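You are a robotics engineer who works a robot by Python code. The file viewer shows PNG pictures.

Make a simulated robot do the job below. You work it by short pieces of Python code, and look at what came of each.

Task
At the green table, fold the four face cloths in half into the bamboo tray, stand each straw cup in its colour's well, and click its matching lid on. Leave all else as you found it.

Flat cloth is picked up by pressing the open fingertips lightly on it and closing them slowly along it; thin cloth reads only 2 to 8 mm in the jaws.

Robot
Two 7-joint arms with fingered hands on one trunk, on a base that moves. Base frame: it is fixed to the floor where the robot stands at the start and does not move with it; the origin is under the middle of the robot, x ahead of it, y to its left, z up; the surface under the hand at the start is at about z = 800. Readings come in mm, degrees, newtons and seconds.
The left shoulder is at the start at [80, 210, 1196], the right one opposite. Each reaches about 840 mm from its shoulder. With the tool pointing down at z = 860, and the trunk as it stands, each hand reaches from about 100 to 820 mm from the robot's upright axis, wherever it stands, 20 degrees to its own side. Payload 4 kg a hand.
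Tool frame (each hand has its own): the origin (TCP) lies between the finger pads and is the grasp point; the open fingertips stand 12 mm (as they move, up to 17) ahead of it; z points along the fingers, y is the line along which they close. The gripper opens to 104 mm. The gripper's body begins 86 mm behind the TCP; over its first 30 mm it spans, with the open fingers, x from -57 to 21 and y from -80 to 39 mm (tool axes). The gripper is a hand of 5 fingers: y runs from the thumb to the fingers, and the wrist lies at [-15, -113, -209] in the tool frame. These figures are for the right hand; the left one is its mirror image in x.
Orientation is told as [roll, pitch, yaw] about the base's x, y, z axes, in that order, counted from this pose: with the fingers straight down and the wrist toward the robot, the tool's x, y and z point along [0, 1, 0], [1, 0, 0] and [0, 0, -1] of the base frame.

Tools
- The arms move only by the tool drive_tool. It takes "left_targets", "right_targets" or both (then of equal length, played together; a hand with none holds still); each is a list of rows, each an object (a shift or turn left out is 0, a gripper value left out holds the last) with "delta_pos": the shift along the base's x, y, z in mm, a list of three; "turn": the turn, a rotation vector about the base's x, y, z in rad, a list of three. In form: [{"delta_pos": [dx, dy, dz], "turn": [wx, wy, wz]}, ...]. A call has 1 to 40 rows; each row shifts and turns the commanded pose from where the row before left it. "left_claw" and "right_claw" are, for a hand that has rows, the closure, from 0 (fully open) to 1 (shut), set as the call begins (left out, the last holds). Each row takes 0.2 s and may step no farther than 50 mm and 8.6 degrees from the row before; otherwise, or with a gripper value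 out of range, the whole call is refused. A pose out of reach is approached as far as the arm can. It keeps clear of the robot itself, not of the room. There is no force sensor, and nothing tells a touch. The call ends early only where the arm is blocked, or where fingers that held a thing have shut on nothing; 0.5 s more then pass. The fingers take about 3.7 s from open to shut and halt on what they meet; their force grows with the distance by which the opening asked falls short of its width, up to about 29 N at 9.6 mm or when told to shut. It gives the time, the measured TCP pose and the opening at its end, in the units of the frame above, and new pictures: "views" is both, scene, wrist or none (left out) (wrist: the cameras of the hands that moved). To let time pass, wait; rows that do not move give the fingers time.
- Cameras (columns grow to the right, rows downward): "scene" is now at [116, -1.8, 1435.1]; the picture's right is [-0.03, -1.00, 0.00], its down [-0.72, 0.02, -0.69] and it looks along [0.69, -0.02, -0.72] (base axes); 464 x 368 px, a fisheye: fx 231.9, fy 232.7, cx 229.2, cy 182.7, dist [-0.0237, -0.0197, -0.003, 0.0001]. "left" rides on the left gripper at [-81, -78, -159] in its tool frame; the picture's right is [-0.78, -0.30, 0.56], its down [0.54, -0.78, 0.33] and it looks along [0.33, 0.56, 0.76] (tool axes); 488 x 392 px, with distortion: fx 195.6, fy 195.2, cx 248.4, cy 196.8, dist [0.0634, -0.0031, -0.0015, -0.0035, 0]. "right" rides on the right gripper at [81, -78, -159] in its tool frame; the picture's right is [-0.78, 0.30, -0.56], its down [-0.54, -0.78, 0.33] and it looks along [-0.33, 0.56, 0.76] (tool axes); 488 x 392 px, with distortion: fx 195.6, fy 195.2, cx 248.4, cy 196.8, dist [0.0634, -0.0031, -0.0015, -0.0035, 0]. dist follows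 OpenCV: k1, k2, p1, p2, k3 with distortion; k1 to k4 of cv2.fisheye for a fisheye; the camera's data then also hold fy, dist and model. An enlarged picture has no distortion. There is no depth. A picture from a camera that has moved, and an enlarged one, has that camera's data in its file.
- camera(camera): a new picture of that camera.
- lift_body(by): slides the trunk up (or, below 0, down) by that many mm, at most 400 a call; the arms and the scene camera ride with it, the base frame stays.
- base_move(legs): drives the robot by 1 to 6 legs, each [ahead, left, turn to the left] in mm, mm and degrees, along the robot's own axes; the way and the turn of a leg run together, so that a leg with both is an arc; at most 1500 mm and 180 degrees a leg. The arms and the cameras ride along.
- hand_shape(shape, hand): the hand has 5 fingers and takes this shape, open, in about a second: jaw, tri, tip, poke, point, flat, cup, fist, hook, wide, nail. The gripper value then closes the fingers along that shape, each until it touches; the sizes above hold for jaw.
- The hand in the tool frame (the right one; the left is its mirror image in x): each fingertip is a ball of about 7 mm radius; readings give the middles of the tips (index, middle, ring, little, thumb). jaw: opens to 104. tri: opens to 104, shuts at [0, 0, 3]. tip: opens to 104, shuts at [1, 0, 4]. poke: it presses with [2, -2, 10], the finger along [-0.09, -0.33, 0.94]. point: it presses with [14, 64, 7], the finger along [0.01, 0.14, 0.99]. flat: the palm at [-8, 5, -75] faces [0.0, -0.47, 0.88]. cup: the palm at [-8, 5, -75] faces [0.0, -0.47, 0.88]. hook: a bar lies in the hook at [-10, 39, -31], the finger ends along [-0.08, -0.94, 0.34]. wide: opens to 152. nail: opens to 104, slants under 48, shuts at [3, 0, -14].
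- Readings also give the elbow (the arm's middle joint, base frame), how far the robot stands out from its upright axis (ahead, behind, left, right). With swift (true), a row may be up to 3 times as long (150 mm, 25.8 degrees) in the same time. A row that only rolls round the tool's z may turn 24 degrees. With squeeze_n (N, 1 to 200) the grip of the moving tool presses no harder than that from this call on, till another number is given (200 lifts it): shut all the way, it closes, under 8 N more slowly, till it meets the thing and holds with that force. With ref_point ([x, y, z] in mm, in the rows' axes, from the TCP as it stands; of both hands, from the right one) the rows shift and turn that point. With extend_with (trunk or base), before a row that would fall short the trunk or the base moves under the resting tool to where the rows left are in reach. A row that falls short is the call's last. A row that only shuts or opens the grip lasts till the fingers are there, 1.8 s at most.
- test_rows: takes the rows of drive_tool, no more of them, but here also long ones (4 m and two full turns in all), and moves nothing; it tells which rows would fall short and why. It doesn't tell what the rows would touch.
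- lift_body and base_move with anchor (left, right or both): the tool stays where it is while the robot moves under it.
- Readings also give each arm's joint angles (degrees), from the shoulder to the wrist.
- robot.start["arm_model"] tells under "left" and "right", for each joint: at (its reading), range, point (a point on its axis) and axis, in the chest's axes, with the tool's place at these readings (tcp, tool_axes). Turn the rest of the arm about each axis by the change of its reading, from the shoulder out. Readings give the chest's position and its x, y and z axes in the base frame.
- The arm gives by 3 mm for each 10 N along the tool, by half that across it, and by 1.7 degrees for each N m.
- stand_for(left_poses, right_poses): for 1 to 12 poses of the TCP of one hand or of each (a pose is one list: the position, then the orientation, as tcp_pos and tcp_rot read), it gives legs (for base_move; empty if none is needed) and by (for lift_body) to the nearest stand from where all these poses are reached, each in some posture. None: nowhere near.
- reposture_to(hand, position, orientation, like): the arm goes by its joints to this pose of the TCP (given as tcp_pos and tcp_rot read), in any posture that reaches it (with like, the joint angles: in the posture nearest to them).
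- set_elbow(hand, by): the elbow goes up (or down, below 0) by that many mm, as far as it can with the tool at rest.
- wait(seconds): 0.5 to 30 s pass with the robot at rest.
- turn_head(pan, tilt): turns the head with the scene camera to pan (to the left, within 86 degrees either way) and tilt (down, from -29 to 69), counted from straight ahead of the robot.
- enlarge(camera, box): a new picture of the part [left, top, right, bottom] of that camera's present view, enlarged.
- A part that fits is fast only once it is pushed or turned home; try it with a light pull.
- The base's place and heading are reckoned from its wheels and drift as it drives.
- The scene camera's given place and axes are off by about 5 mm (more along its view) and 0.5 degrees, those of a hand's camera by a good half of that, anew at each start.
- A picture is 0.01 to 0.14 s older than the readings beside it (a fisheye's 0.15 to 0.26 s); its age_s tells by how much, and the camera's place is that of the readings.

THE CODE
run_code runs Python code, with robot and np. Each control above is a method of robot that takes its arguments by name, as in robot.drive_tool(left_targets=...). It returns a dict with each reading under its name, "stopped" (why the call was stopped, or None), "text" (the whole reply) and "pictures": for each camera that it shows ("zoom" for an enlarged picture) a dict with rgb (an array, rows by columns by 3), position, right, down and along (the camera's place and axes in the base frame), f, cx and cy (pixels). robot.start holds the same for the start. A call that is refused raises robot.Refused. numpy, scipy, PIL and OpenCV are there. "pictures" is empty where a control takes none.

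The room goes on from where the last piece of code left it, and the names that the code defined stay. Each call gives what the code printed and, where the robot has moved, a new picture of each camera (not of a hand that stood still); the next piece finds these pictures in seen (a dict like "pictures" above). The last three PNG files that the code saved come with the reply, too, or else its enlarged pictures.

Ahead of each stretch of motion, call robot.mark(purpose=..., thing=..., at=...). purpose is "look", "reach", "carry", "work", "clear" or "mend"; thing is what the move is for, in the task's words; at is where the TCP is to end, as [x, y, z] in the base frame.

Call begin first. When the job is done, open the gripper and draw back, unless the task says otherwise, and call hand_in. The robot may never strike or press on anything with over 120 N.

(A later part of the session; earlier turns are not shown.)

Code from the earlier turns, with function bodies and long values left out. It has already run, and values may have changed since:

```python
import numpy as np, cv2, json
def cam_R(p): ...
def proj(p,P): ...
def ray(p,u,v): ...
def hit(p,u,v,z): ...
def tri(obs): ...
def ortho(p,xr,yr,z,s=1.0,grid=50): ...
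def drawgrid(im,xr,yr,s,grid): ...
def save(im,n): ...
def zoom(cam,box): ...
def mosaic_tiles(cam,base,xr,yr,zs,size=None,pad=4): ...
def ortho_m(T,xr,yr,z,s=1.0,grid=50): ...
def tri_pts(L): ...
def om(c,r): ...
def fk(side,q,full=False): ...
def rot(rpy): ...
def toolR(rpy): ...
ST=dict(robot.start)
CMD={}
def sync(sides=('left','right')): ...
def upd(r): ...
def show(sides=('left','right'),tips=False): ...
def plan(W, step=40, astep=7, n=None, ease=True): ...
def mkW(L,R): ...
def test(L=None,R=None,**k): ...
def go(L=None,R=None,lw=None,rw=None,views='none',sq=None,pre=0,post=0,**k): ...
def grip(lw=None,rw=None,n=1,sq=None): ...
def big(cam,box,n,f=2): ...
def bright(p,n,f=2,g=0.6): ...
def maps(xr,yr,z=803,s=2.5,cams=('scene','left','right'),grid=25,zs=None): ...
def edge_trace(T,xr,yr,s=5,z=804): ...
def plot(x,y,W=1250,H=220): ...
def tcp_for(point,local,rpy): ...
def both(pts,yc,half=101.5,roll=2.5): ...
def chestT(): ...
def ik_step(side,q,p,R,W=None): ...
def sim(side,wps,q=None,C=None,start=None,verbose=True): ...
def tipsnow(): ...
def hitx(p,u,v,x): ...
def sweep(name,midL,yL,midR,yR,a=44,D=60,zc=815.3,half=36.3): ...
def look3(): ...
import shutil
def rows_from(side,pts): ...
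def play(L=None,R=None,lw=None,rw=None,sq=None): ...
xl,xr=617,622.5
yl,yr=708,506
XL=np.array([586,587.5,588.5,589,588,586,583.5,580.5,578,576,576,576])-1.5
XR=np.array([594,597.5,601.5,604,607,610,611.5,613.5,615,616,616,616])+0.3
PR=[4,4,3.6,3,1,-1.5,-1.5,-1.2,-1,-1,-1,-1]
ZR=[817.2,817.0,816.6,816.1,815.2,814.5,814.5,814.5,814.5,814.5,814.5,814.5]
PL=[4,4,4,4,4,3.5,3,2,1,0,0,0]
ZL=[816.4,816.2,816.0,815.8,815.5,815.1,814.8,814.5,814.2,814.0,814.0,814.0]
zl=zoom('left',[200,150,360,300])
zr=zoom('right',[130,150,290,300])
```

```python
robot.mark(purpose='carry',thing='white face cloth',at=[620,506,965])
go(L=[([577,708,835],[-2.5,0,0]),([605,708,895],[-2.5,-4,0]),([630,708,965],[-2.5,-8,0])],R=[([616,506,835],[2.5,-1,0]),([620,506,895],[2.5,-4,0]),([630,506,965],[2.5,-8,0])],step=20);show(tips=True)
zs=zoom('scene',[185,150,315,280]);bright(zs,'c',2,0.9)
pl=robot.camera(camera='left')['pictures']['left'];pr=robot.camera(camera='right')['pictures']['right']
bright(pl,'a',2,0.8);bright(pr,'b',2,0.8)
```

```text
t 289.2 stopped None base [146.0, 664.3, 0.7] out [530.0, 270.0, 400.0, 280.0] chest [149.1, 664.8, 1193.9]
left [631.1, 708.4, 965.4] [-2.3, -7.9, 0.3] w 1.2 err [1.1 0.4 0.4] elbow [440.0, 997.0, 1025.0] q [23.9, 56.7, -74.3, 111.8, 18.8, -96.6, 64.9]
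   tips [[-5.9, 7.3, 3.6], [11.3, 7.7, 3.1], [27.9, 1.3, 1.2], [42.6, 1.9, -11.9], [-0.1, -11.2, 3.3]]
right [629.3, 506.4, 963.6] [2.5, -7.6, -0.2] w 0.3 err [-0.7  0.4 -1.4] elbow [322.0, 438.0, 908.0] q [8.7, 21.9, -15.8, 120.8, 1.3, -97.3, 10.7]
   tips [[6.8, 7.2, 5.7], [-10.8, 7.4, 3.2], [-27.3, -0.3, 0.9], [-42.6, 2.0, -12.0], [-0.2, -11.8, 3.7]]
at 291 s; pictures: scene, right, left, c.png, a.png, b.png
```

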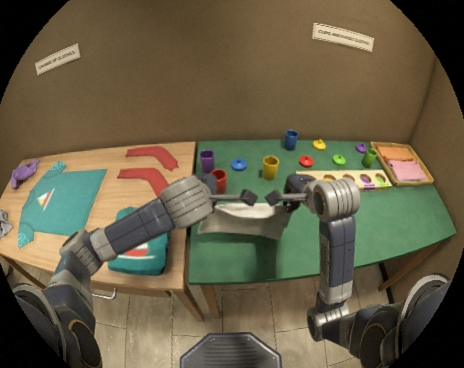

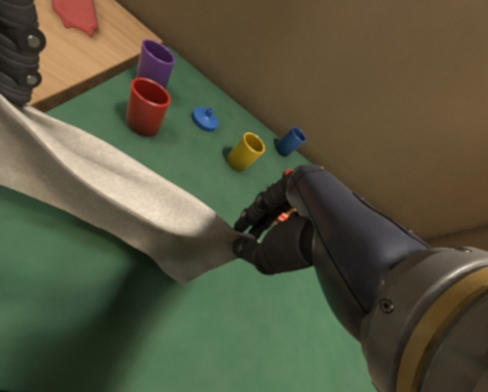

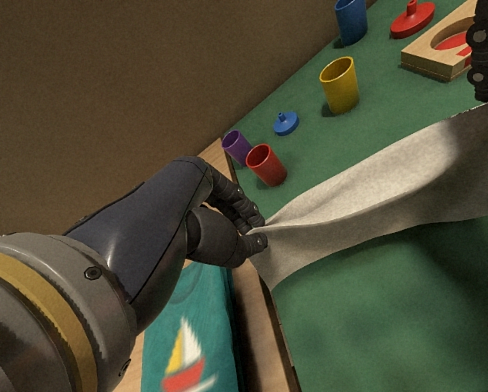

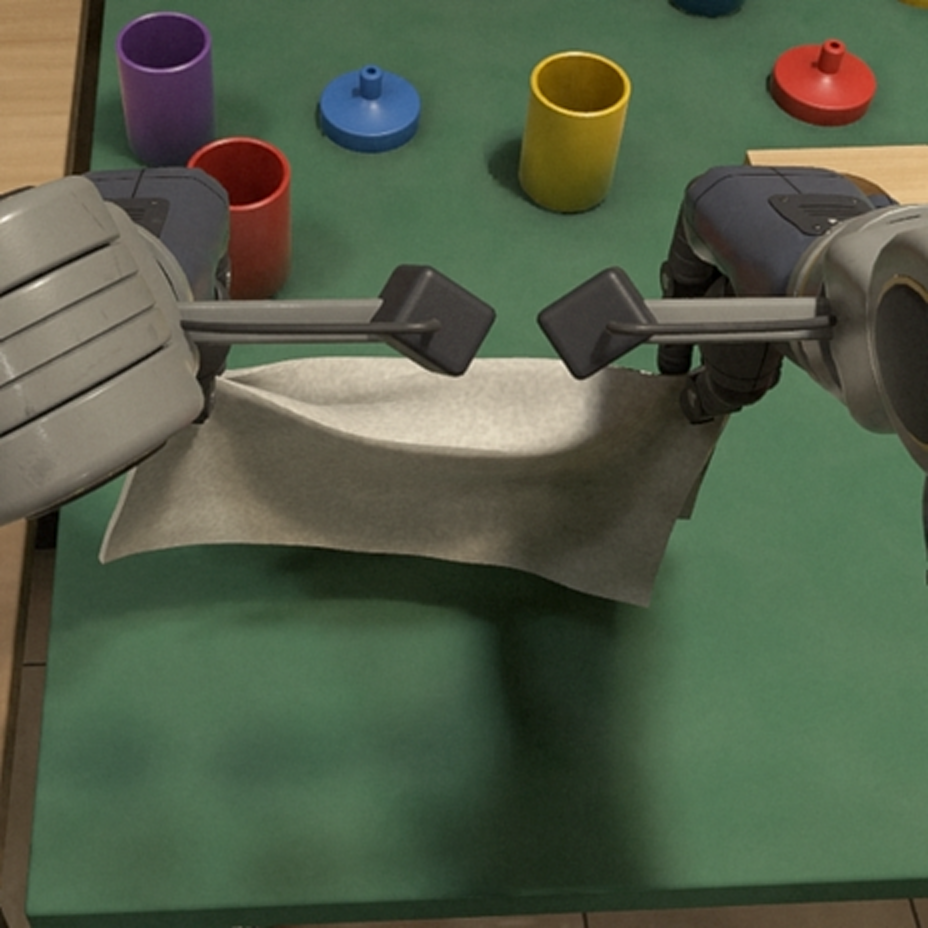

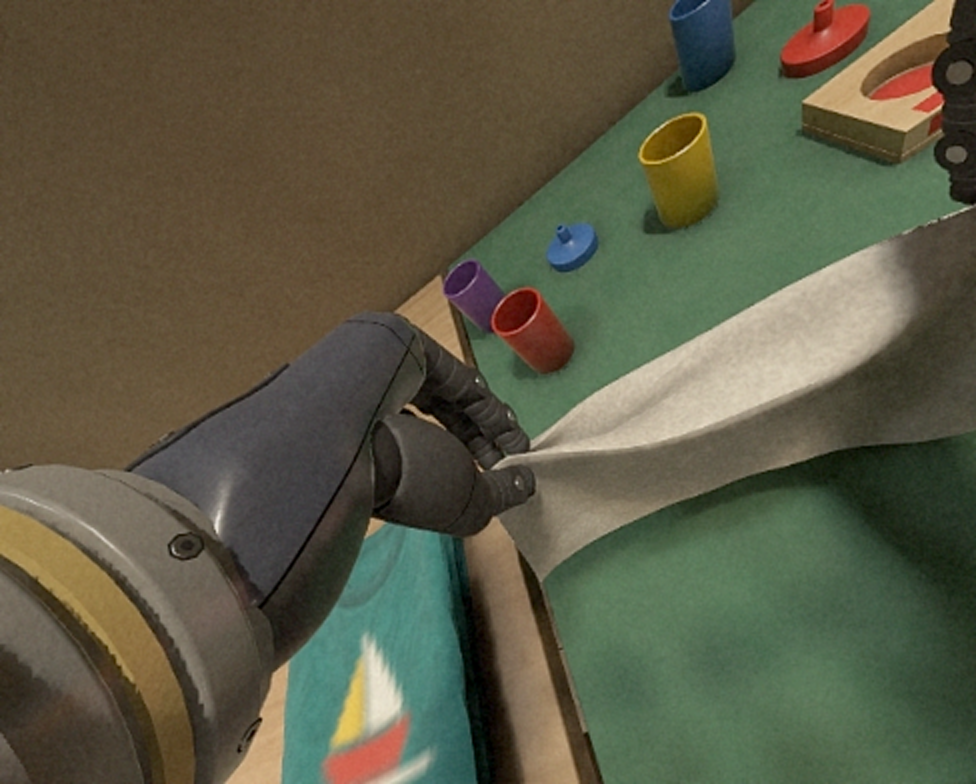

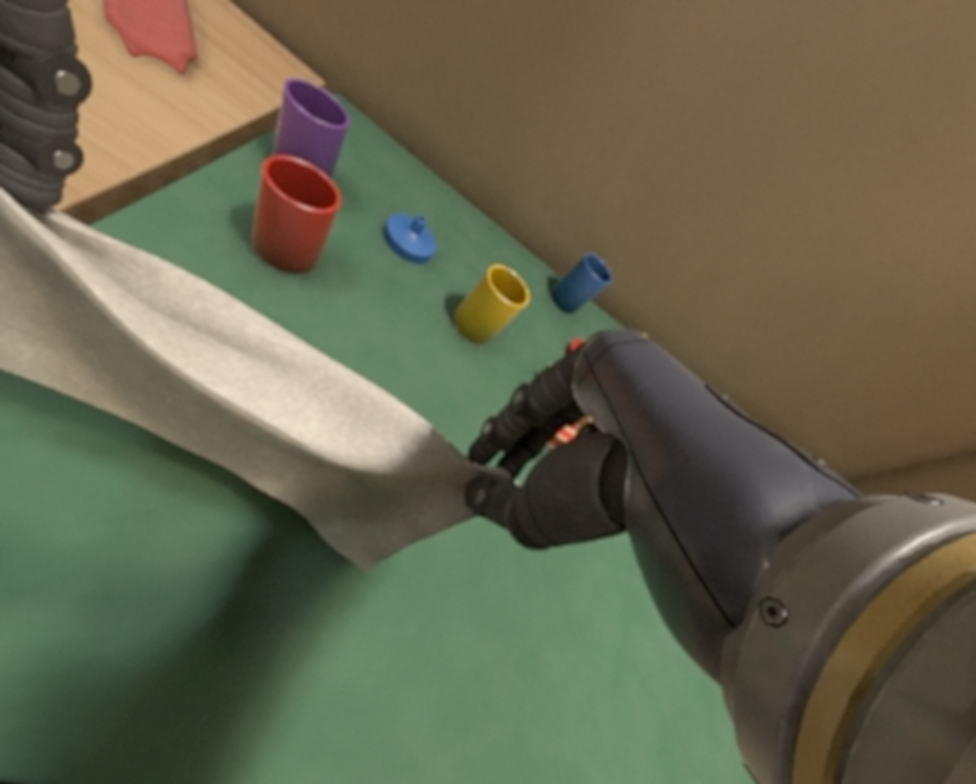

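```python
print('near-left',tri([(zs,103/2,562/2),(pl,541/2,581/2)]))
print('near-right',tri([(zs,650/2,606/2),(pr,369/2,570/2)]))
for x in(610,620,630,640): print('far-right',x,hitx(zs,690/2,518/2,x))
z1=zoom('scene',[192,200,232,240]);bright(z1,'a',2,0.8)
z2=zoom('scene',[265,198,310,243]);bright(z2,'b',2,0.7)
z3=zoom('left',[235,205,315,300]);bright(z3,'c',2,0.8)
```

```text
near-left (array([600. , 745.8, 875.7]), [3.0, 3.0])
near-right (array([602.1, 502.7, 820.7]), [3.2, 3.2])
far-right 610 [610.  491.  882.2]
far-right 620 [620.  486.  866.3]
far-right 630 [630.  481.  850.4]
far-right 640 [640.  476.1 834.6]
at 291 s; pictures: a.png, b.png, c.png
```

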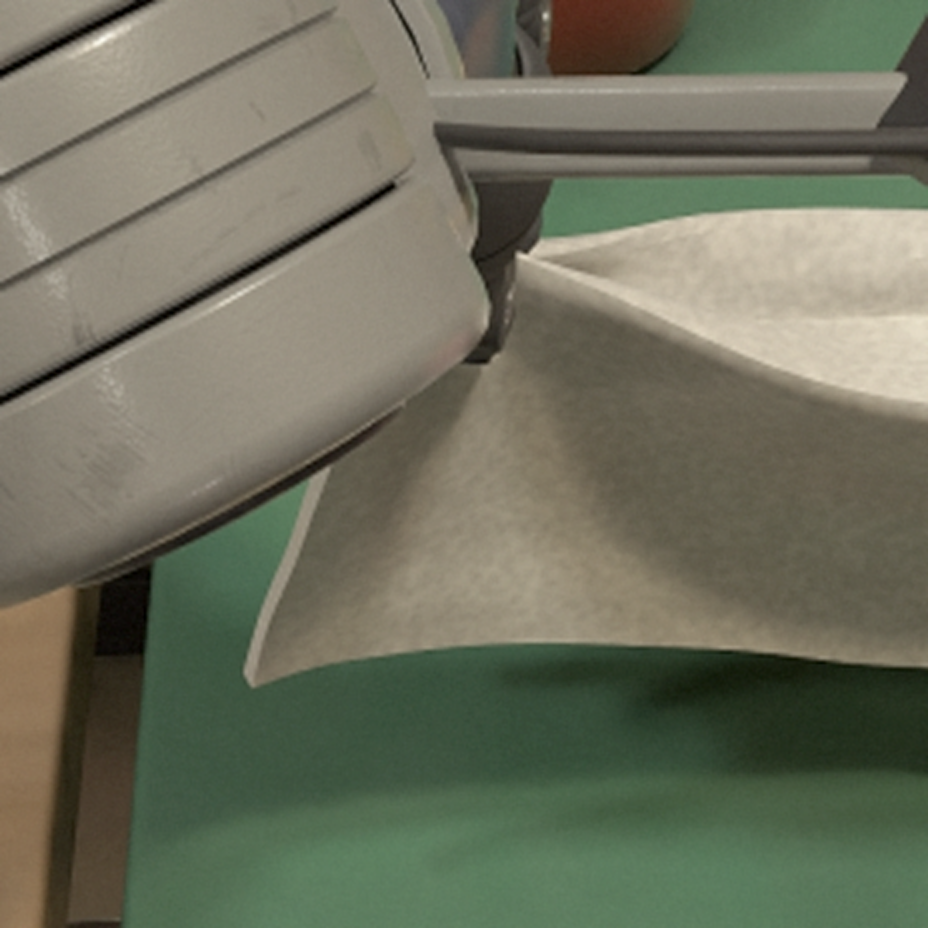

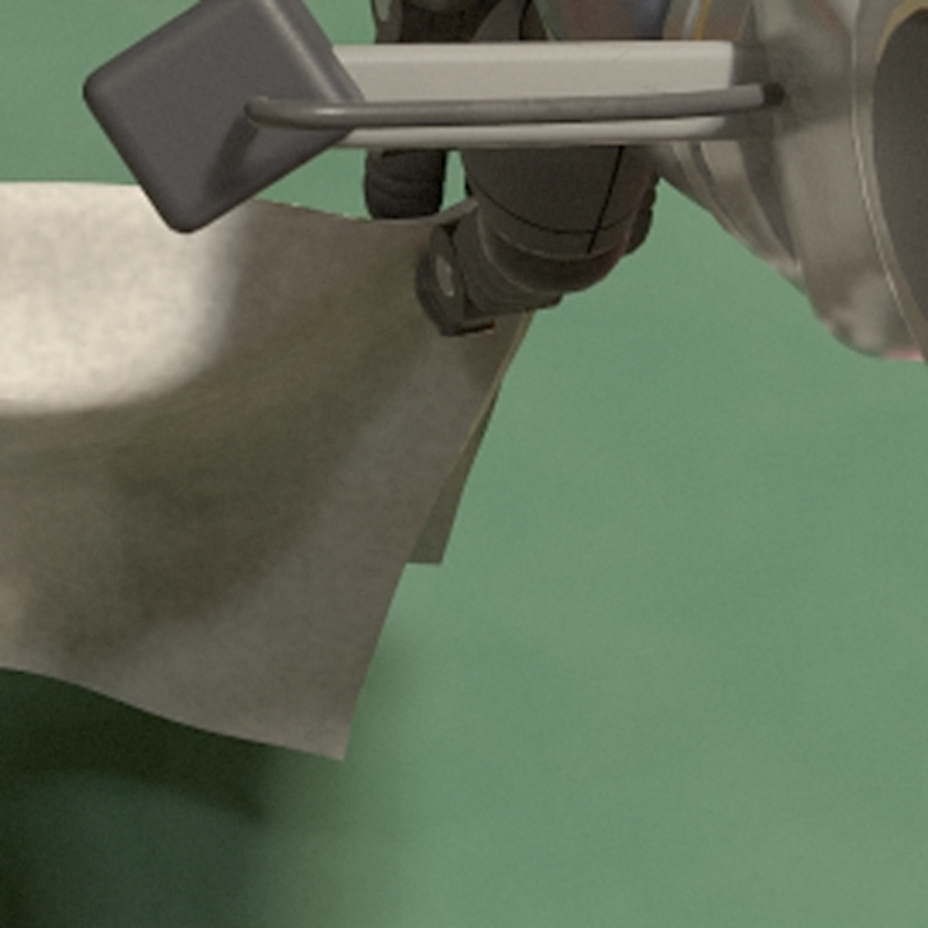

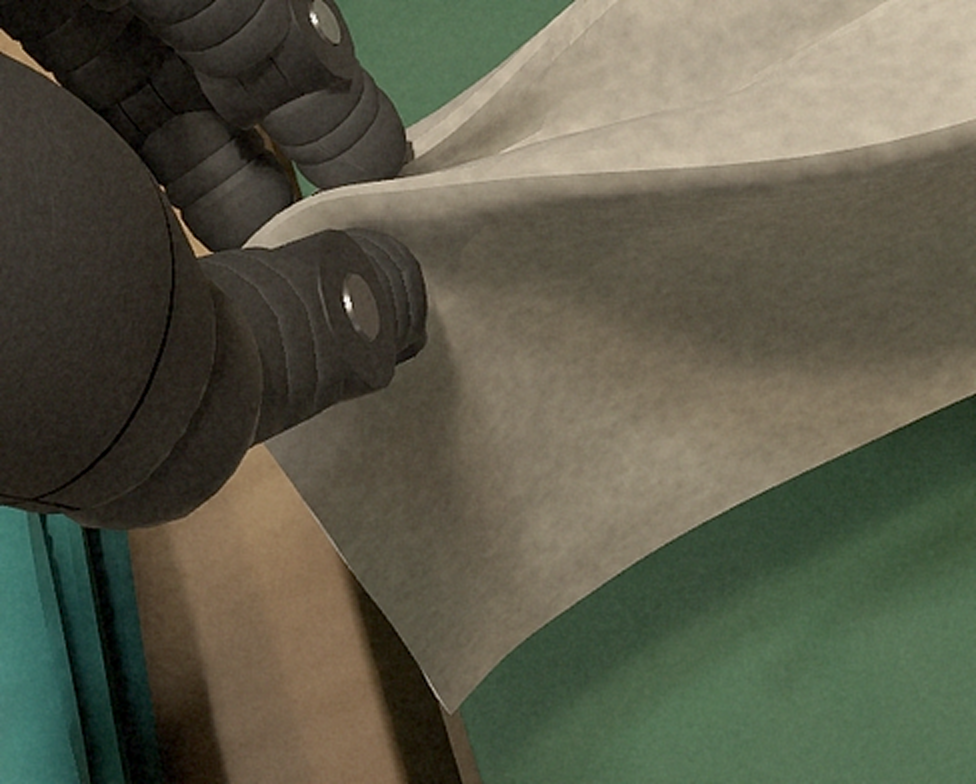

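```python
robot.mark(purpose='carry',thing='white face cloth',at=[860,-360,1000])
go(L=[([668,636,980],[-2.5,-10,0.7])],R=[([670,434,1002],[2.5,-10,0.7])],step=20);show()
if ST['robot x, y, heading'][1]-786-ST['stands out'][3]>-468:
    r=upd(robot.base_move(legs=[[181,-786,-0.6]]));sync();show(tips=True)
    T=maps((780,1180),(-480,-40),z=824,s=2.2,grid=25)
```

```text
t 293.3 stopped None base [146.0, 664.3, 0.7] out [560.0, 270.0, 330.0, 310.0] chest [149.5, 664.3, 1194.0]
left [669.4, 636.6, 980.4] [-2.4, -10.1, 0.9] w 0.6 err [1.4 0.6 0.4] elbow [482.0, 934.0, 1053.0] q [7.9, 63.2, -70.4, 97.2, 18.0, -95.0, 69.6]
right [669.6, 434.0, 1000.7] [2.5, -9.9, 0.4] w 0.3 err [-0.4  0.  -1.3] elbow [364.0, 408.0, 930.0] q [18.7, 32.2, -10.5, 113.9, 12.8, -98.3, 1.1]
t 297.8 stopped None base [338.9, -127.6, 0.7] out [560.0, 270.0, 330.0, 320.0] chest [340.1, -127.3, 1194.0]
left [859.8, -152.7, 979.6] [-2.3, -10.1, 1.0] w 0.6 err [0. 0. 0.] elbow [671.0, 146.0, 1052.0] q [8.1, 63.0, -70.5, 97.4, 17.9, -95.0, 69.6]
   tips [[-5.9, 7.3, 3.6], [10.7, 6.5, 4.3], [27.9, 1.3, 1.2], [42.6, 1.9, -11.9], [-0.1, -11.2, 3.3]]
right [859.8, -355.2, 1000.9] [2.6, -9.8, 1.0] w 0.3 err [0. 0. 0.] elbow [555.0, -381.0, 930.0] q [18.7, 32.4, -10.5, 114.0, 13.2, -98.5, 0.8]
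   tips [[6.8, 7.2, 5.7], [-10.8, 7.4, 3.2], [-27.3, -0.3, 0.9], [-42.6, 2.0, -12.0], [-0.2, -11.8, 3.7]]
at 299 s; pictures: scene, right, left, a.png, b.png, c.png
```

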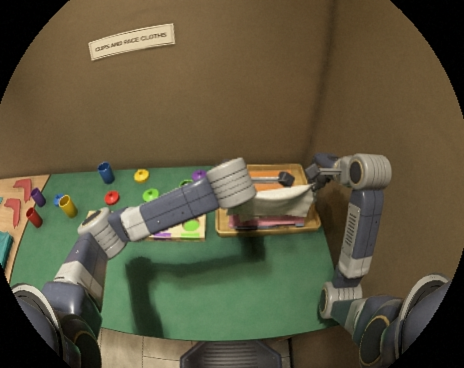

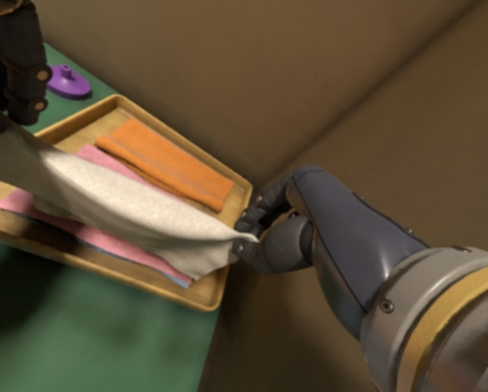

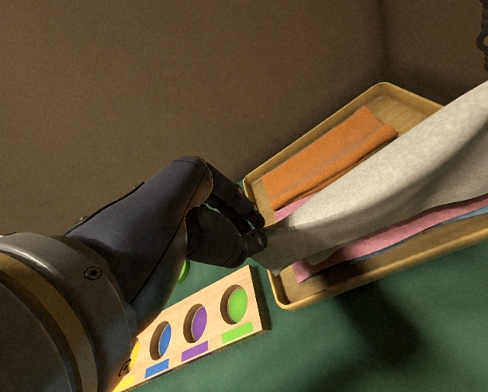

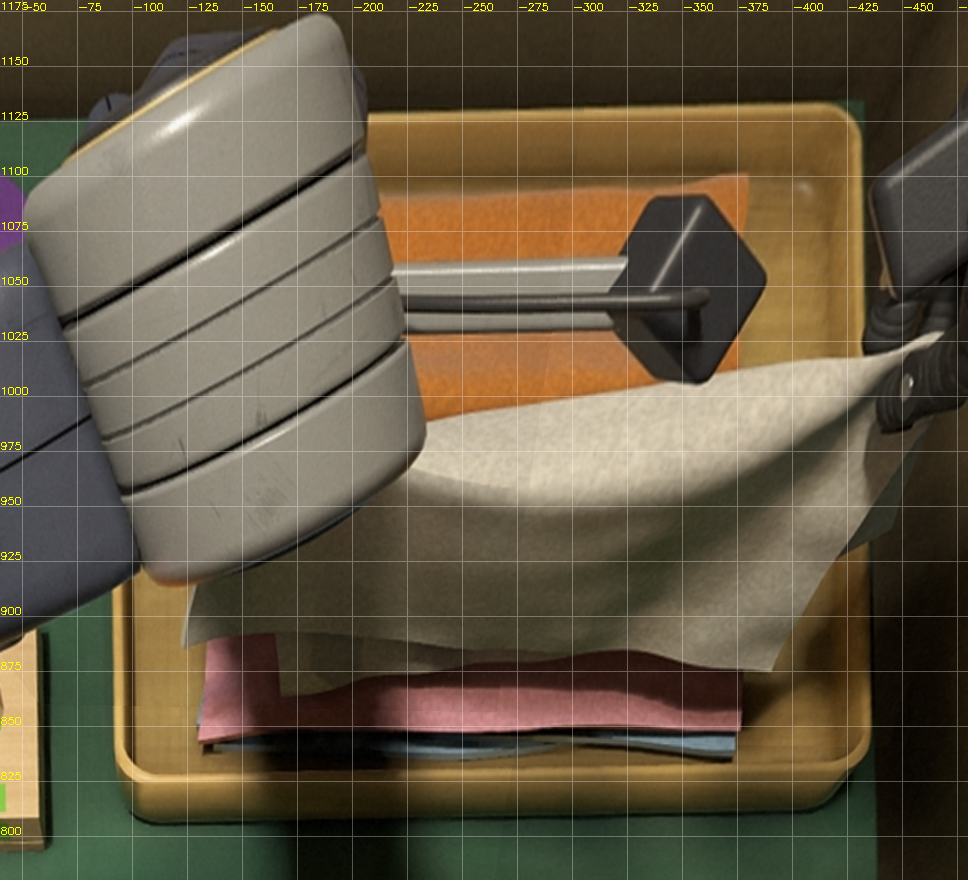

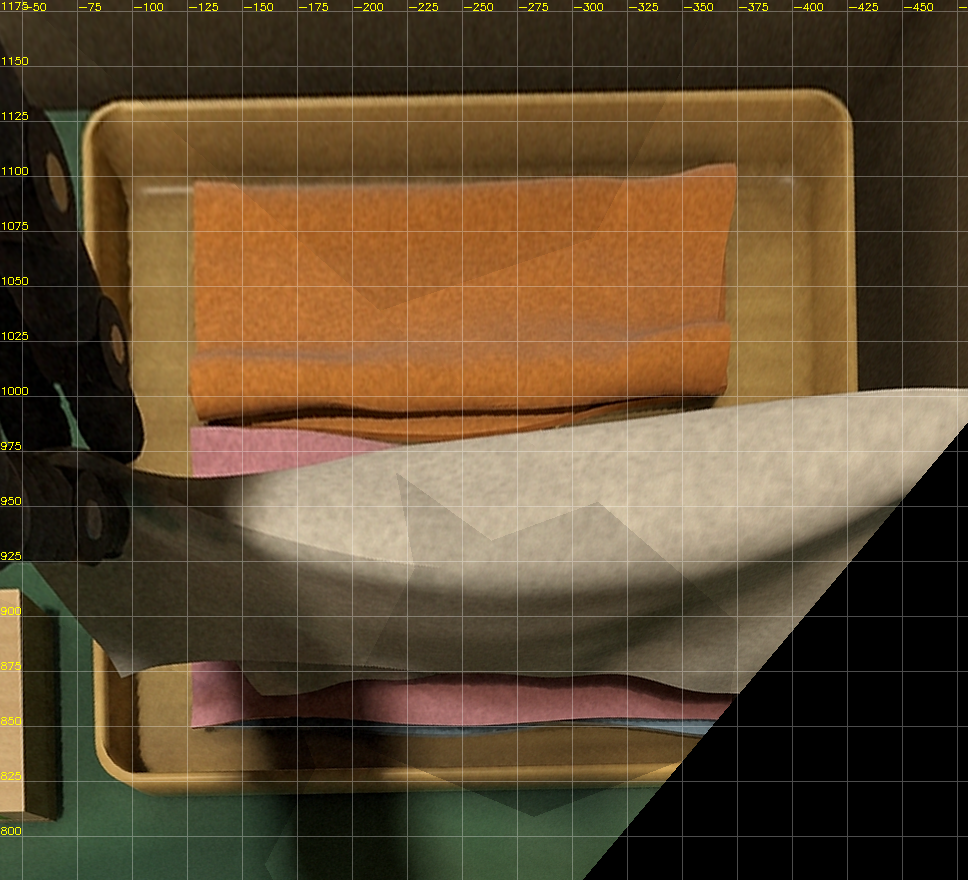

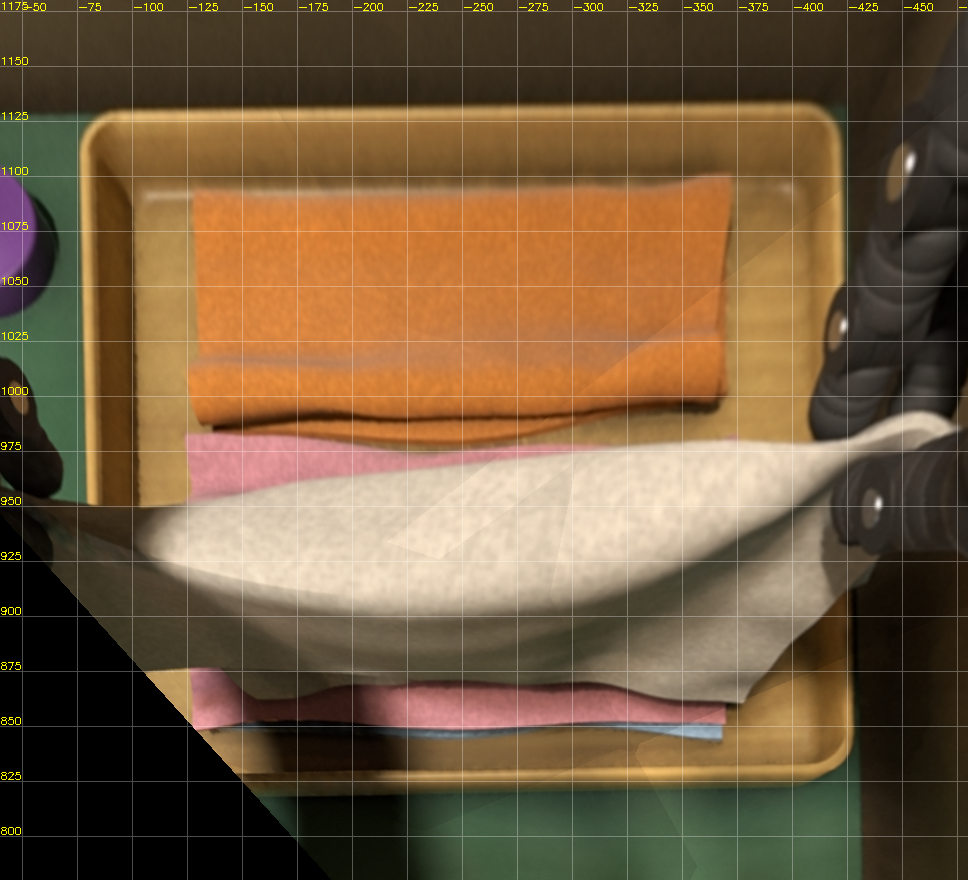

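```python
ps,pl,pr=look3()
def tri3(obs):
    A=np.zeros((3,3));b=np.zeros(3);L=[]
    for p,P in obs:
        o=np.array(p['position'],float);d=np.array(P,float)-o;d/=np.linalg.norm(d);M=np.eye(3)-np.outer(d,d);A+=M;b+=M@o;L.append((M,o))
    X=np.linalg.solve(A,b);return X.round(1),[round(float(np.linalg.norm(M@(X-o))),1) for M,o in L]
bs=np.array([3,5,0]);bl=np.array([-2,0,0])
print('far-left',tri3([(ps,np.array([863,-167,824])+bs),(pl,np.array([864,-158,824])+bl),(pr,[862,-157,824])]))
print('near-left',tri3([(ps,np.array([885,-123,824])+bs),(pl,np.array([872,-95,824])+bl)]))
print('near-right',tri3([(ps,np.array([875,-391,824])+bs),(pr,[861,-377,824])]))
print('far-right',tri3([(ps,np.array([939,-445,824])+bs),(pr,[915,-435,824])]))
zs=zoom('scene',[220,175,325,240]);bright(zs,'a',2,0.7)
z3=zoom('left',[235,190,345,300]);bright(z3,'b',2,0.6)
z4=zoom('right',[150,200,270,300]);bright(z4,'c',2,0.6)
```

```text
far-left (array([ 858. , -161.2,  835.8]), [0.1, 0.5, 0.3])
near-left (array([ 849.3, -118.7,  878.2]), [0.0, 0.0])
near-right (array([ 844.6, -364. ,  872.4]), [1.4, 1.4])
far-right (array([ 871. , -393.7,  912.3]), [0.7, 0.7])
at 299 s; pictures: a.png, b.png, c.png
```

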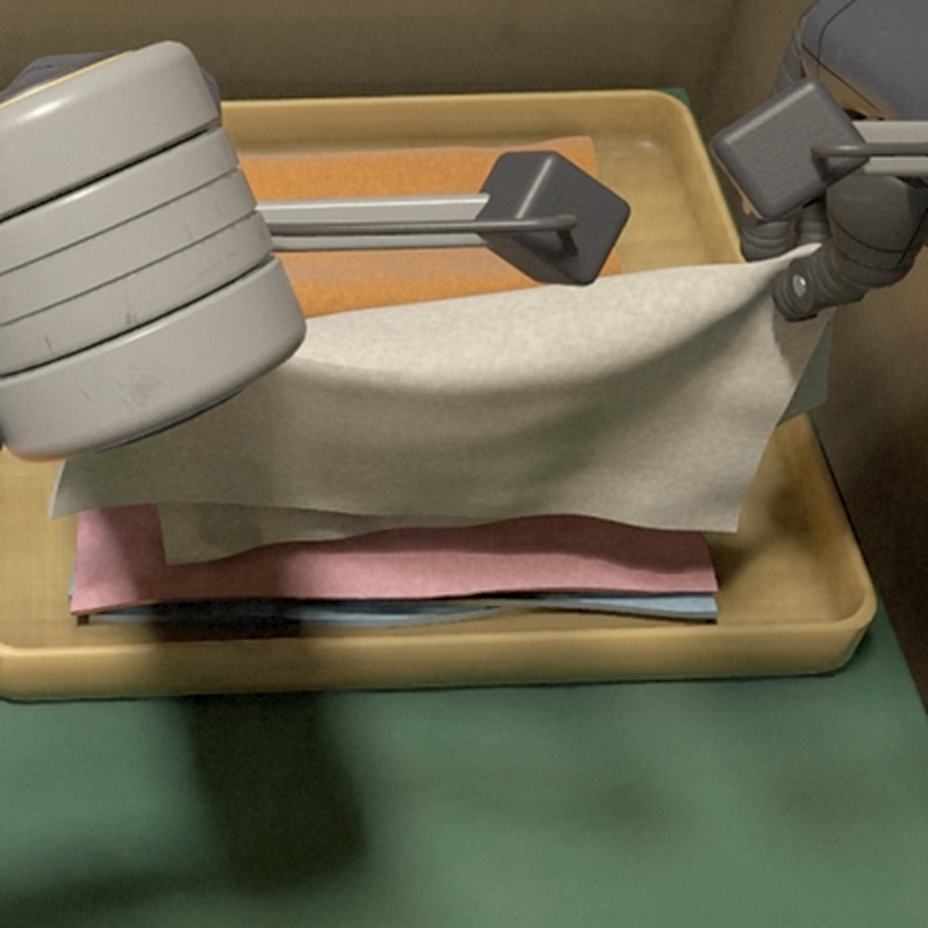

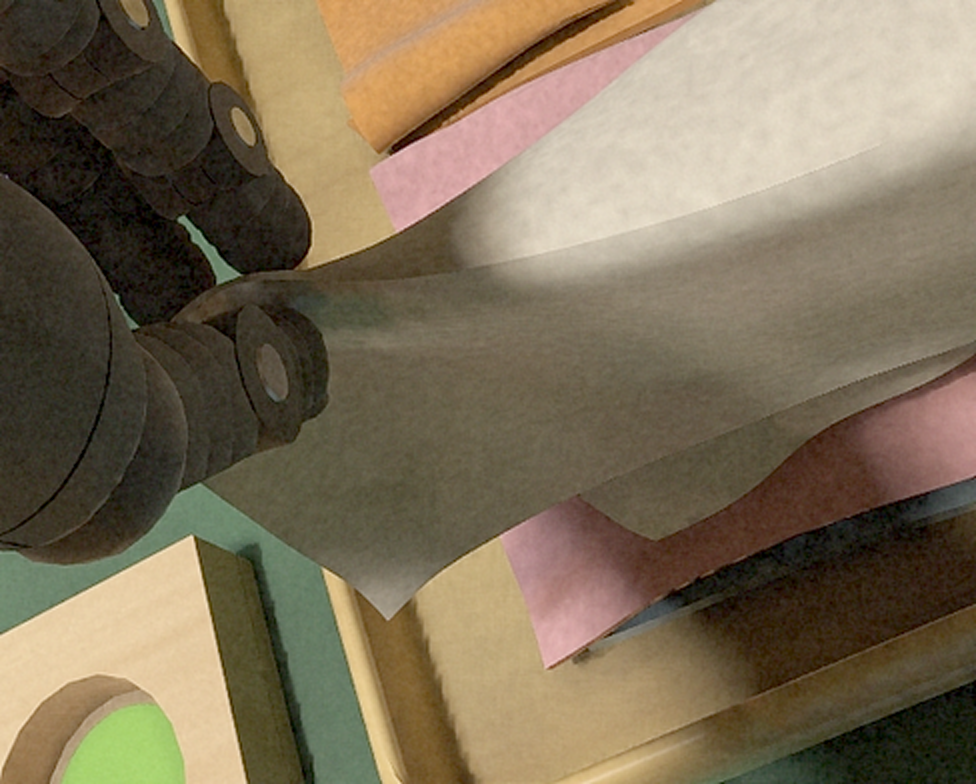

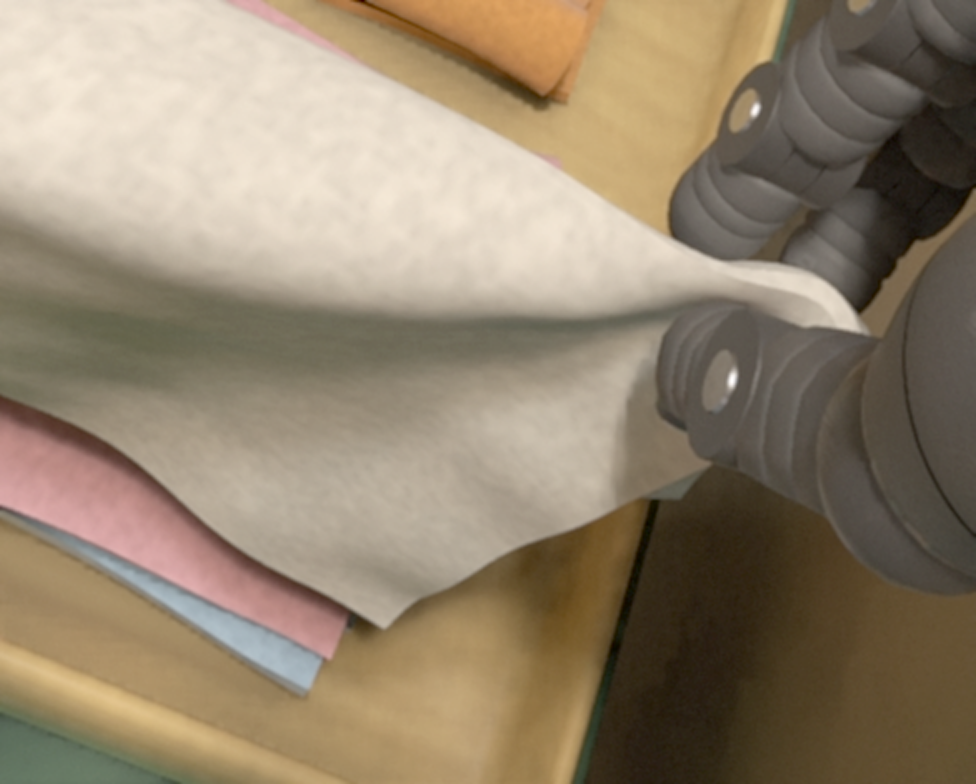

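```python
print(ST['chest axes'])
c,A=chestT()
for bx in (40,):
    d=np.array([bx-338.9,40,0]);C=(c+d,A);by=-87.6;yc=by-120
    for side,sg in(('left',1),('right',-1)):
        y=yc+sg*101;st=np.r_[CMD[side][0]+d,CMD[side][1]]
        wps=[([480,y,930],[-sg*2.5,-15,0]),([600,y,830],[-sg*2.5,15,0]),([520,y,830],[-sg*2.5,10,0]),([450,y,870],[-sg*2.5,-30,0]),([455,y,815],[-sg*2.5,-65,0]),([485,y,805],[-sg*2.5,-65,0]),([560,y,960],[-sg*2.5,-15,0])]
        sim(side,wps,C=C,start=st)
print({s:[(j['range']) for j in robot.start['arm_model'][s]['joints']] for s in('left','right')} if 'joints' in robot.start['arm_model']['left'] else robot.start['arm_model']['left'])
```

```text
[[0.9999, 0.015, -0.0032], [-0.015, 0.9999, 0.0023], [0.0032, -0.0023, 1.0]]
left [ 480.  -106.6  930. ] q [ 13.8  51.8 -86.4 112.1   1.8 -98.5  79.4] elbow [ 337.6  202.5 1008.2] wrist [ 316.5  -82.5 1101.9] err 0.0
left [ 600.  -106.6  830. ] q [  3.3  59.8 -68.5  61.9  37.6 -76.9  53.7] elbow [ 368.8  160.6 1037.1] wrist [ 544.4  -82.5 1060.7] err 0.0
left [ 520.  -106.6  830. ] q [ 11.8  51.1 -76.5  85.8  26.2 -84.2  66.2] elbow [ 335.9  193.  1002.5] wrist [ 444.5  -82.5 1054.9] err 0.0
left [ 450.  -106.6  870. ] q [  20.4   40.4 -111.1  108.9  -29.9  -94.7   92.9] elbow [294.8 213.6 970.9] wrist [247.6 -82.5 993.8] err 0.0
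left [ 455.  -106.6  815. ] q [  10.4   32.2 -125.4   73.6  -64.7 -103.9  122. ] elbow [278.5 173.  947. ] wrist [218.2 -82.5 800.2] err 0.0
left [ 485.  -106.6  805. ] q [   9.    33.3 -122.    68.8  -63.5  -99.6  125.2] elbow [283.2 170.1 949.6] wrist [248.2 -82.5 790.2] err 0.0
left [ 560.  -106.6  960. ] q [ 12.2  59.1 -76.4 100.3  10.5 -90.   71.7] elbow [ 359.2  200.2 1036.3] wrist [ 396.5  -82.5 1131.9] err 0.0
right [ 480.  -308.6  930. ] q [ 22.2   0.4 -10.9 129.8  10.4 -79.   -7.1] elbow [ 103.5 -293.1  893.3] wrist [ 316.5 -332.8 1101.9] err 0.0
right [ 600.  -308.6  830. ] q [ 14.8  34.8 -13.9  77.1  10.  -88.7   1.9] elbow [ 270.9 -338.1  935.6] wrist [ 544.4 -332.8 1060.6] err 0.0
right [ 520.  -308.6  830. ] q [ 19.1  17.2 -14.2 100.5   7.6 -90.1  -0.8] elbow [ 186.4 -322.6  900.9] wrist [ 444.5 -332.8 1054.9] err 0.0
right [ 450.  -308.6  870. ] q [ 20.7 -29.5  -2.3 125.6  32.3 -35.  -34.3] elbow [ -34.1 -240.7  942.5] wrist [ 247.5 -332.8  993.7] err 0.0
right [ 455.  -308.6  815. ] q [-55.9 -38.5  21.2  87.3  49.4  56.3 -25. ] elbow [   5.2 -460.5  969.7] wrist [ 218.2 -332.8  800.2] err 0.0
right [ 485.  -308.6  805. ] q [-59.9 -33.8  27.4  82.7  48.2  53.7 -23.1] elbow [  24.8 -450.2  953.6] wrist [ 248.2 -332.8  790.2] err 0.0
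right [ 560.  -308.6  960. ] q [ 28.1  20.9 -22.9 116.   11.4 -82.8   2.8] elbow [ 197.9 -344.2  906.4] wrist [ 396.5 -332.8 1131.9] err 0.0
{'at': [71.32, 49.71, -75.42, 132.99, 38.22, -97.91, 37.79], 'range': [[-107.0, 107.0], [-66.0, 124.0], [-147.0, 147.0], [2.0, 147.0], [-164.0, 164.0], [-115.0, 115.0], [-172.0, 172.0]], 'point': [[77.2, 209.2, 70.4], [77.4, 209.3, 0.4], [99.5, 274.3, -57.7], [131.7, 429.3, -197.2], [166.8, 362.6, -134.5], [277.2, 238.7, -15.7], [319.4, 238.7, -71.5]], 'axis': [[-0.0022, -0.0006, 1.0], [0.9473, -0.3202, 0.0019], [-0.2457, -0.723, 0.6456], [0.0397, -0.673, -0.7386], [-0.5409, 0.607, -0.5822], [-0.4886, -0.7902, -0.3699], [-0.6036, 0.0, 0.7973]], 'slides': [False, False, False, False, False, False, False], 'tcp': [391.1, 223.7, -224.7], 'tool_axes': [[0.0001, 1.0, 0.0001], [1.0, -0.0001, 0.0023], [0.0023, 0.0001, -1.0]]}
at 299 s; pictures: none, as the robot has not moved
```

```python
for bx,dz in ((-40,-130),):
    d=np.array([bx-338.9,30,dz]);C=(c+d,A);by=-97.6;yc=by-126
    for side,sg in(('left',1),('right',-1)):
        y=yc+sg*101;st=np.r_[CMD[side][0]+d,CMD[side][1]]
        wps=[([475,y,930],[-sg*2.5,-12,0]),([600,y,830],[-sg*2.5,15,0]),([620,y,830],[-sg*2.5,-22,0]),([520,y,830],[-sg*2.5,-22,0]),([455,y,850],[-sg*2.5,-40,0]),([455,y,810],[-sg*2.5,-55,0]),([485,y,805],[-sg*2.5,-55,0]),([480,y,860],[-sg*2.5,-20,0])]
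        sim(side,wps,C=C,start=st)
print(ST['trunk travel left (down, up)'])
```

```text
left [ 475.  -122.6  930. ] q [   5.7   71.9  -62.8   99.3   24.4 -102.4   66.2] elbow [313.8 163.4 962.7] wrist [ 320.7  -98.5 1110.3] err 0.0
left [ 600.  -122.6  830. ] q [ -7.3  78.1 -55.1  39.5  43.  -82.6  39.4] elbow [326.5  96.8 991. ] wrist [ 544.4  -98.5 1060.6] err 0.0
left [ 620.  -122.6  830. ] q [  5.6  63.5 -70.   72.2   7.6 -66.8  66. ] elbow [297.1 161.9 924.7] wrist [436.8 -98.5 980.7] err 0.0
left [ 520.  -122.6  830. ] q [ 10.8  56.4 -75.3  94.6   1.2 -82.4  70.6] elbow [273.3 182.5 894.3] wrist [336.8 -98.5 980.7] err 0.0
left [ 455.  -122.6  850. ] q [ 14.8  49.  -91.8 108.7 -26.7 -90.2  81.1] elbow [248.5 194.1 868.5] wrist [234.2 -98.5 936.7] err 0.0
left [ 455.  -122.6  810. ] q [  18.2   44.2 -107.7   98.5  -50.5  -87.9   97.6] elbow [230.6 201.5 853.7] wrist [219.2 -98.5 836.6] err 0.0
left [ 485.  -122.6  805. ] q [  17.4   45.9 -104.9   93.9  -48.6  -83.4   99.8] elbow [237.3 200.7 859.7] wrist [249.3 -98.5 831.6] err 0.0
left [ 480.  -122.6  860. ] q [  9.3  57.3 -72.1 102.7   4.  -92.8  68.8] elbow [277.2 176.3 897.4] wrist [ 302.1  -98.5 1017. ] err 0.0
right [ 475.  -324.6  930. ] q [  17.6   42.2   -9.6  115.6   14.  -107.4    4.2] elbow [ 219.4 -363.2  827.5] wrist [ 320.7 -348.8 1110.2] err 0.0
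right [ 600.  -324.6  830. ] q [ 11.4  61.1 -11.9  58.4  13.3 -96.3   2.5] elbow [ 289.7 -356.7  900.8] wrist [ 544.4 -348.8 1060.6] err 0.0
right [ 620.  -324.6  830. ] q [ 15.3  35.1 -11.8  87.5  10.6 -62.7  -0.1] elbow [ 191.8 -349.   806.3] wrist [ 436.8 -348.8  980.7] err 0.0
right [ 520.  -324.6  830. ] q [ 18.9  19.7 -11.7 110.5  10.5 -70.8  -2.4] elbow [ 118.6 -335.5  774.1] wrist [ 336.8 -348.8  980.7] err 0.0
right [ 455.  -324.6  850. ] q [ 23.2  -6.   -9.4 126.5  20.2 -46.  -17. ] elbow [  -7.1 -289.6  767.2] wrist [ 234.2 -348.8  936.7] err 0.0
right [ 455.  -324.6  810. ] q [  3.9 -18.6   7.7 114.5  74.8 -12.8 -70.3] elbow [ -72.6 -297.2  785.5] wrist [ 219.3 -348.8  836.5] err 0.0
right [ 485.  -324.6  805. ] q [  5.2 -12.3   6.  109.4  68.8 -13.  -65.3] elbow [ -41.6 -297.7  774.7] wrist [ 249.3 -348.8  831.5] err 0.0
right [ 480.  -324.6  860. ] q [ 15.4  20.5  -6.2 119.5  10.5 -83.   -2.9] elbow [ 124.3 -329.8  775.2] wrist [ 302.1 -348.8 1017. ] err 0.0
[-569.0, 271.0]
at 299 s; pictures: none, as the robot has not moved
```

```python
robot.mark(purpose='mend',thing='white face cloth',at=[470,-325,1000])
r=upd(robot.base_move(legs=[[-386,35,0]]));sync();show()
T=maps((400,760),(-410,-50),z=800,s=2.5,grid=25)
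```

```text
t 301.5 stopped None base [-53.8, -98.7, 0.8] out [560.0, 270.0, 330.0, 310.0] chest [-51.0, -97.6, 1194.0]
left [469.0, -124.7, 980.3] [-2.4, -10.1, 0.9] w 0.6 err [0. 0. 0.] elbow [282.0, 173.0, 1052.0] q [8.0, 63.1, -70.5, 97.3, 17.9, -95.0, 69.6]
right [468.6, -327.2, 1001.8] [2.5, -9.9, 0.9] w 0.3 err [0. 0. 0.] elbow [165.0, -354.0, 930.0] q [18.8, 32.3, -10.4, 114.0, 13.3, -98.5, 0.7]
at 305 s; pictures: scene, right, left, a.png, b.png, c.png
```

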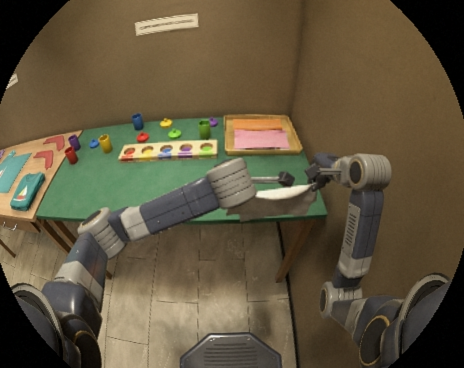

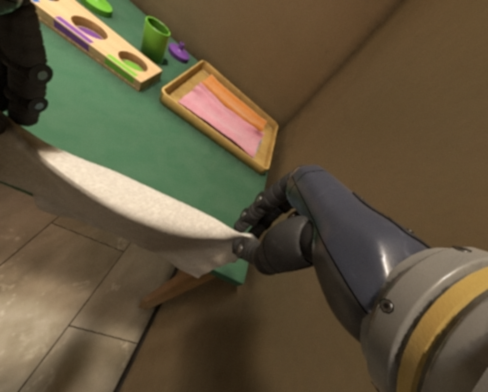

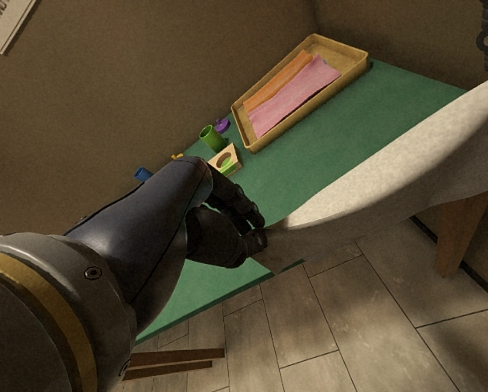

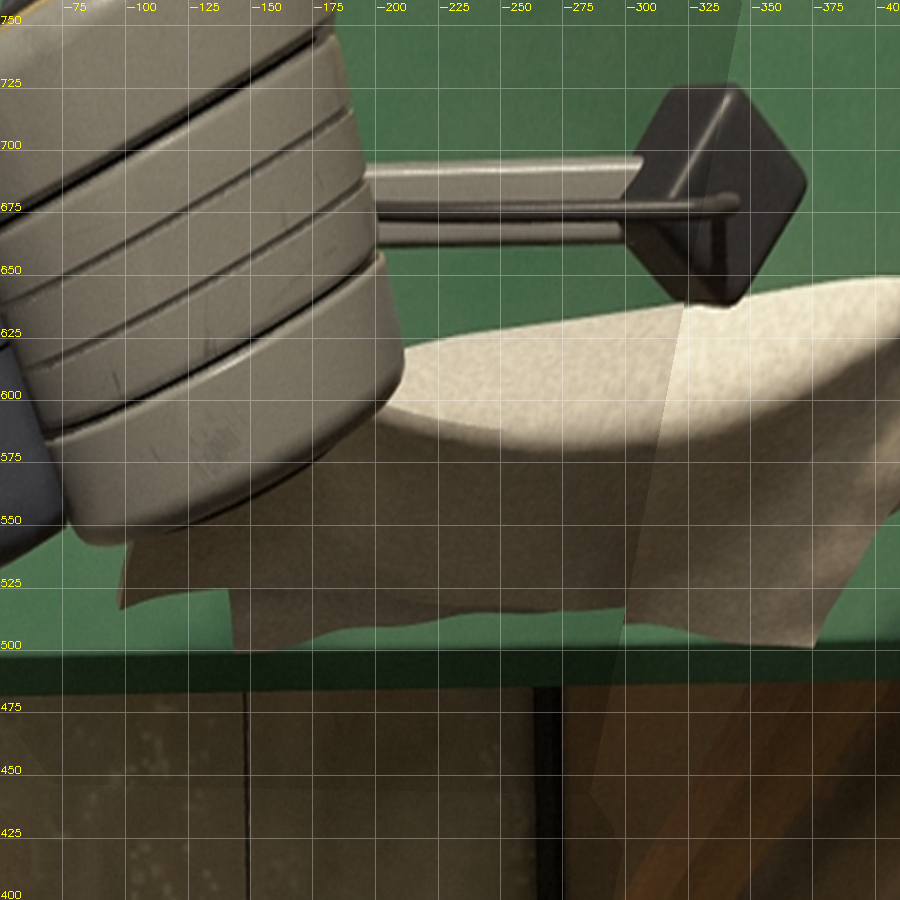

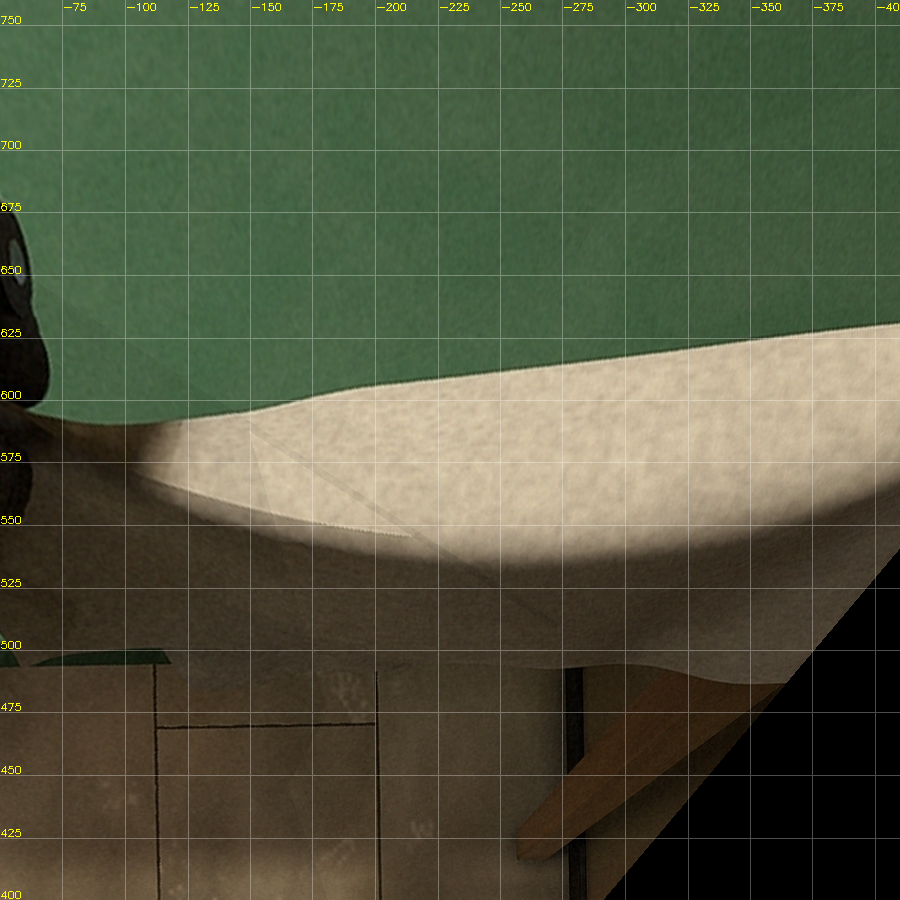

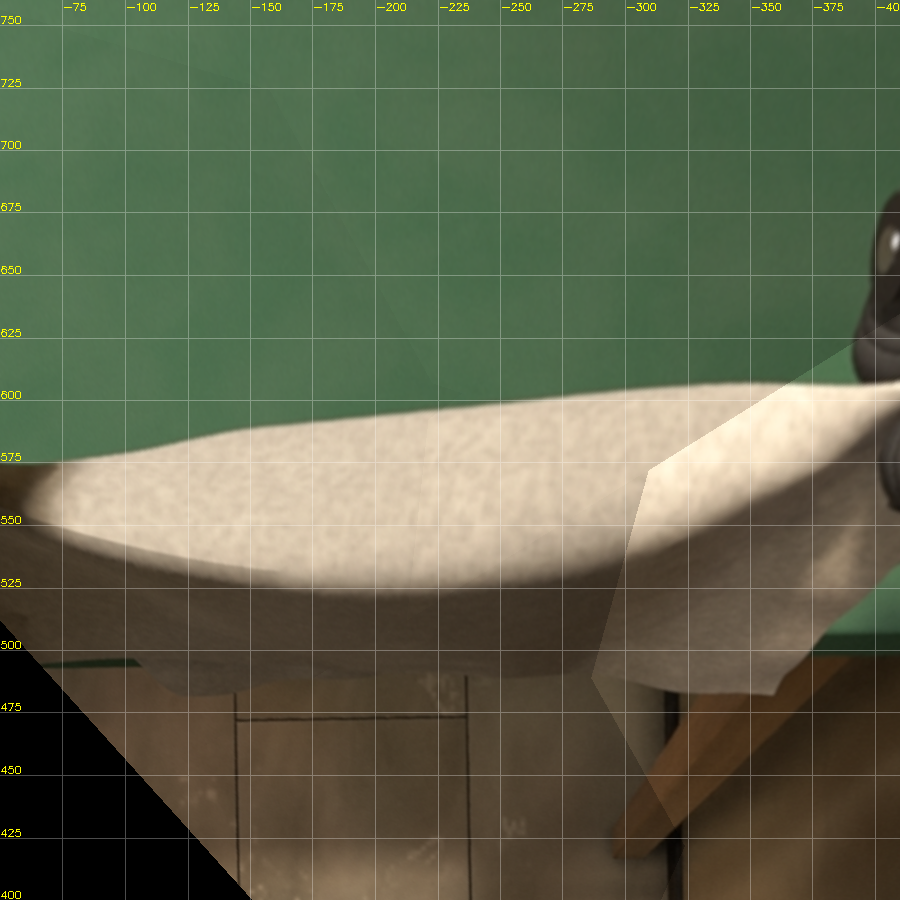

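```python
robot.mark(purpose='mend',thing='white face cloth',at=[570,-326,826])
Lp=[(476,935,-8),(482,912,-5),(520,900,-2),(565,868,3),(600,838,7),(613,826,8)]
Rp=[(476,900,-8),(482,868,-5),(512,858,-2),(540,844,3),(561,832,7),(570,826,8)]
L=[([x,-125.5,z],[-2.5,p,0.9]) for x,z,p in Lp];R=[([x,-325.5,z],[2.5,p,0.9]) for x,z,p in Rp]
test(L,R,step=16)
go(L=L,R=R,step=16);show(tips=True)
T=maps((420,720),(-380,-80),z=805,s=3,grid=25)
```

```text
every row is in reach
t 310.1 stopped None base [-53.8, -98.7, 0.8] out [720.0, 270.0, 280.0, 300.0] chest [-49.4, -97.8, 1193.9]
left [613.5, -126.2, 825.9] [-2.4, 7.8, 0.9] w 0.0 err [ 0.5 -0.7 -0.1] elbow [296.0, 90.0, 1069.0] q [-9.5, 67.1, -62.2, 32.2, 36.6, -60.4, 44.6]
   tips [[-6.3, 6.5, 3.8], [11.0, 5.7, 4.4], [27.7, -0.2, 0.2], [43.3, 3.0, -12.0], [-0.1, -11.2, 3.3]]
right [570.2, -325.6, 825.7] [2.5, 8.0, 0.7] w 0.6 err [ 0.2 -0.1 -0.3] elbow [200.0, -348.0, 950.0] q [13.2, 39.5, -11.9, 66.9, 10.8, -76.5, -0.7]
   tips [[6.1, 6.6, 4.5], [-10.8, 7.4, 3.2], [-27.3, -0.3, 0.9], [-42.6, 2.0, -12.0], [0.2, -12.6, 3.9]]
at 310 s; pictures: scene, right, left, a.png, b.png, c.png
```

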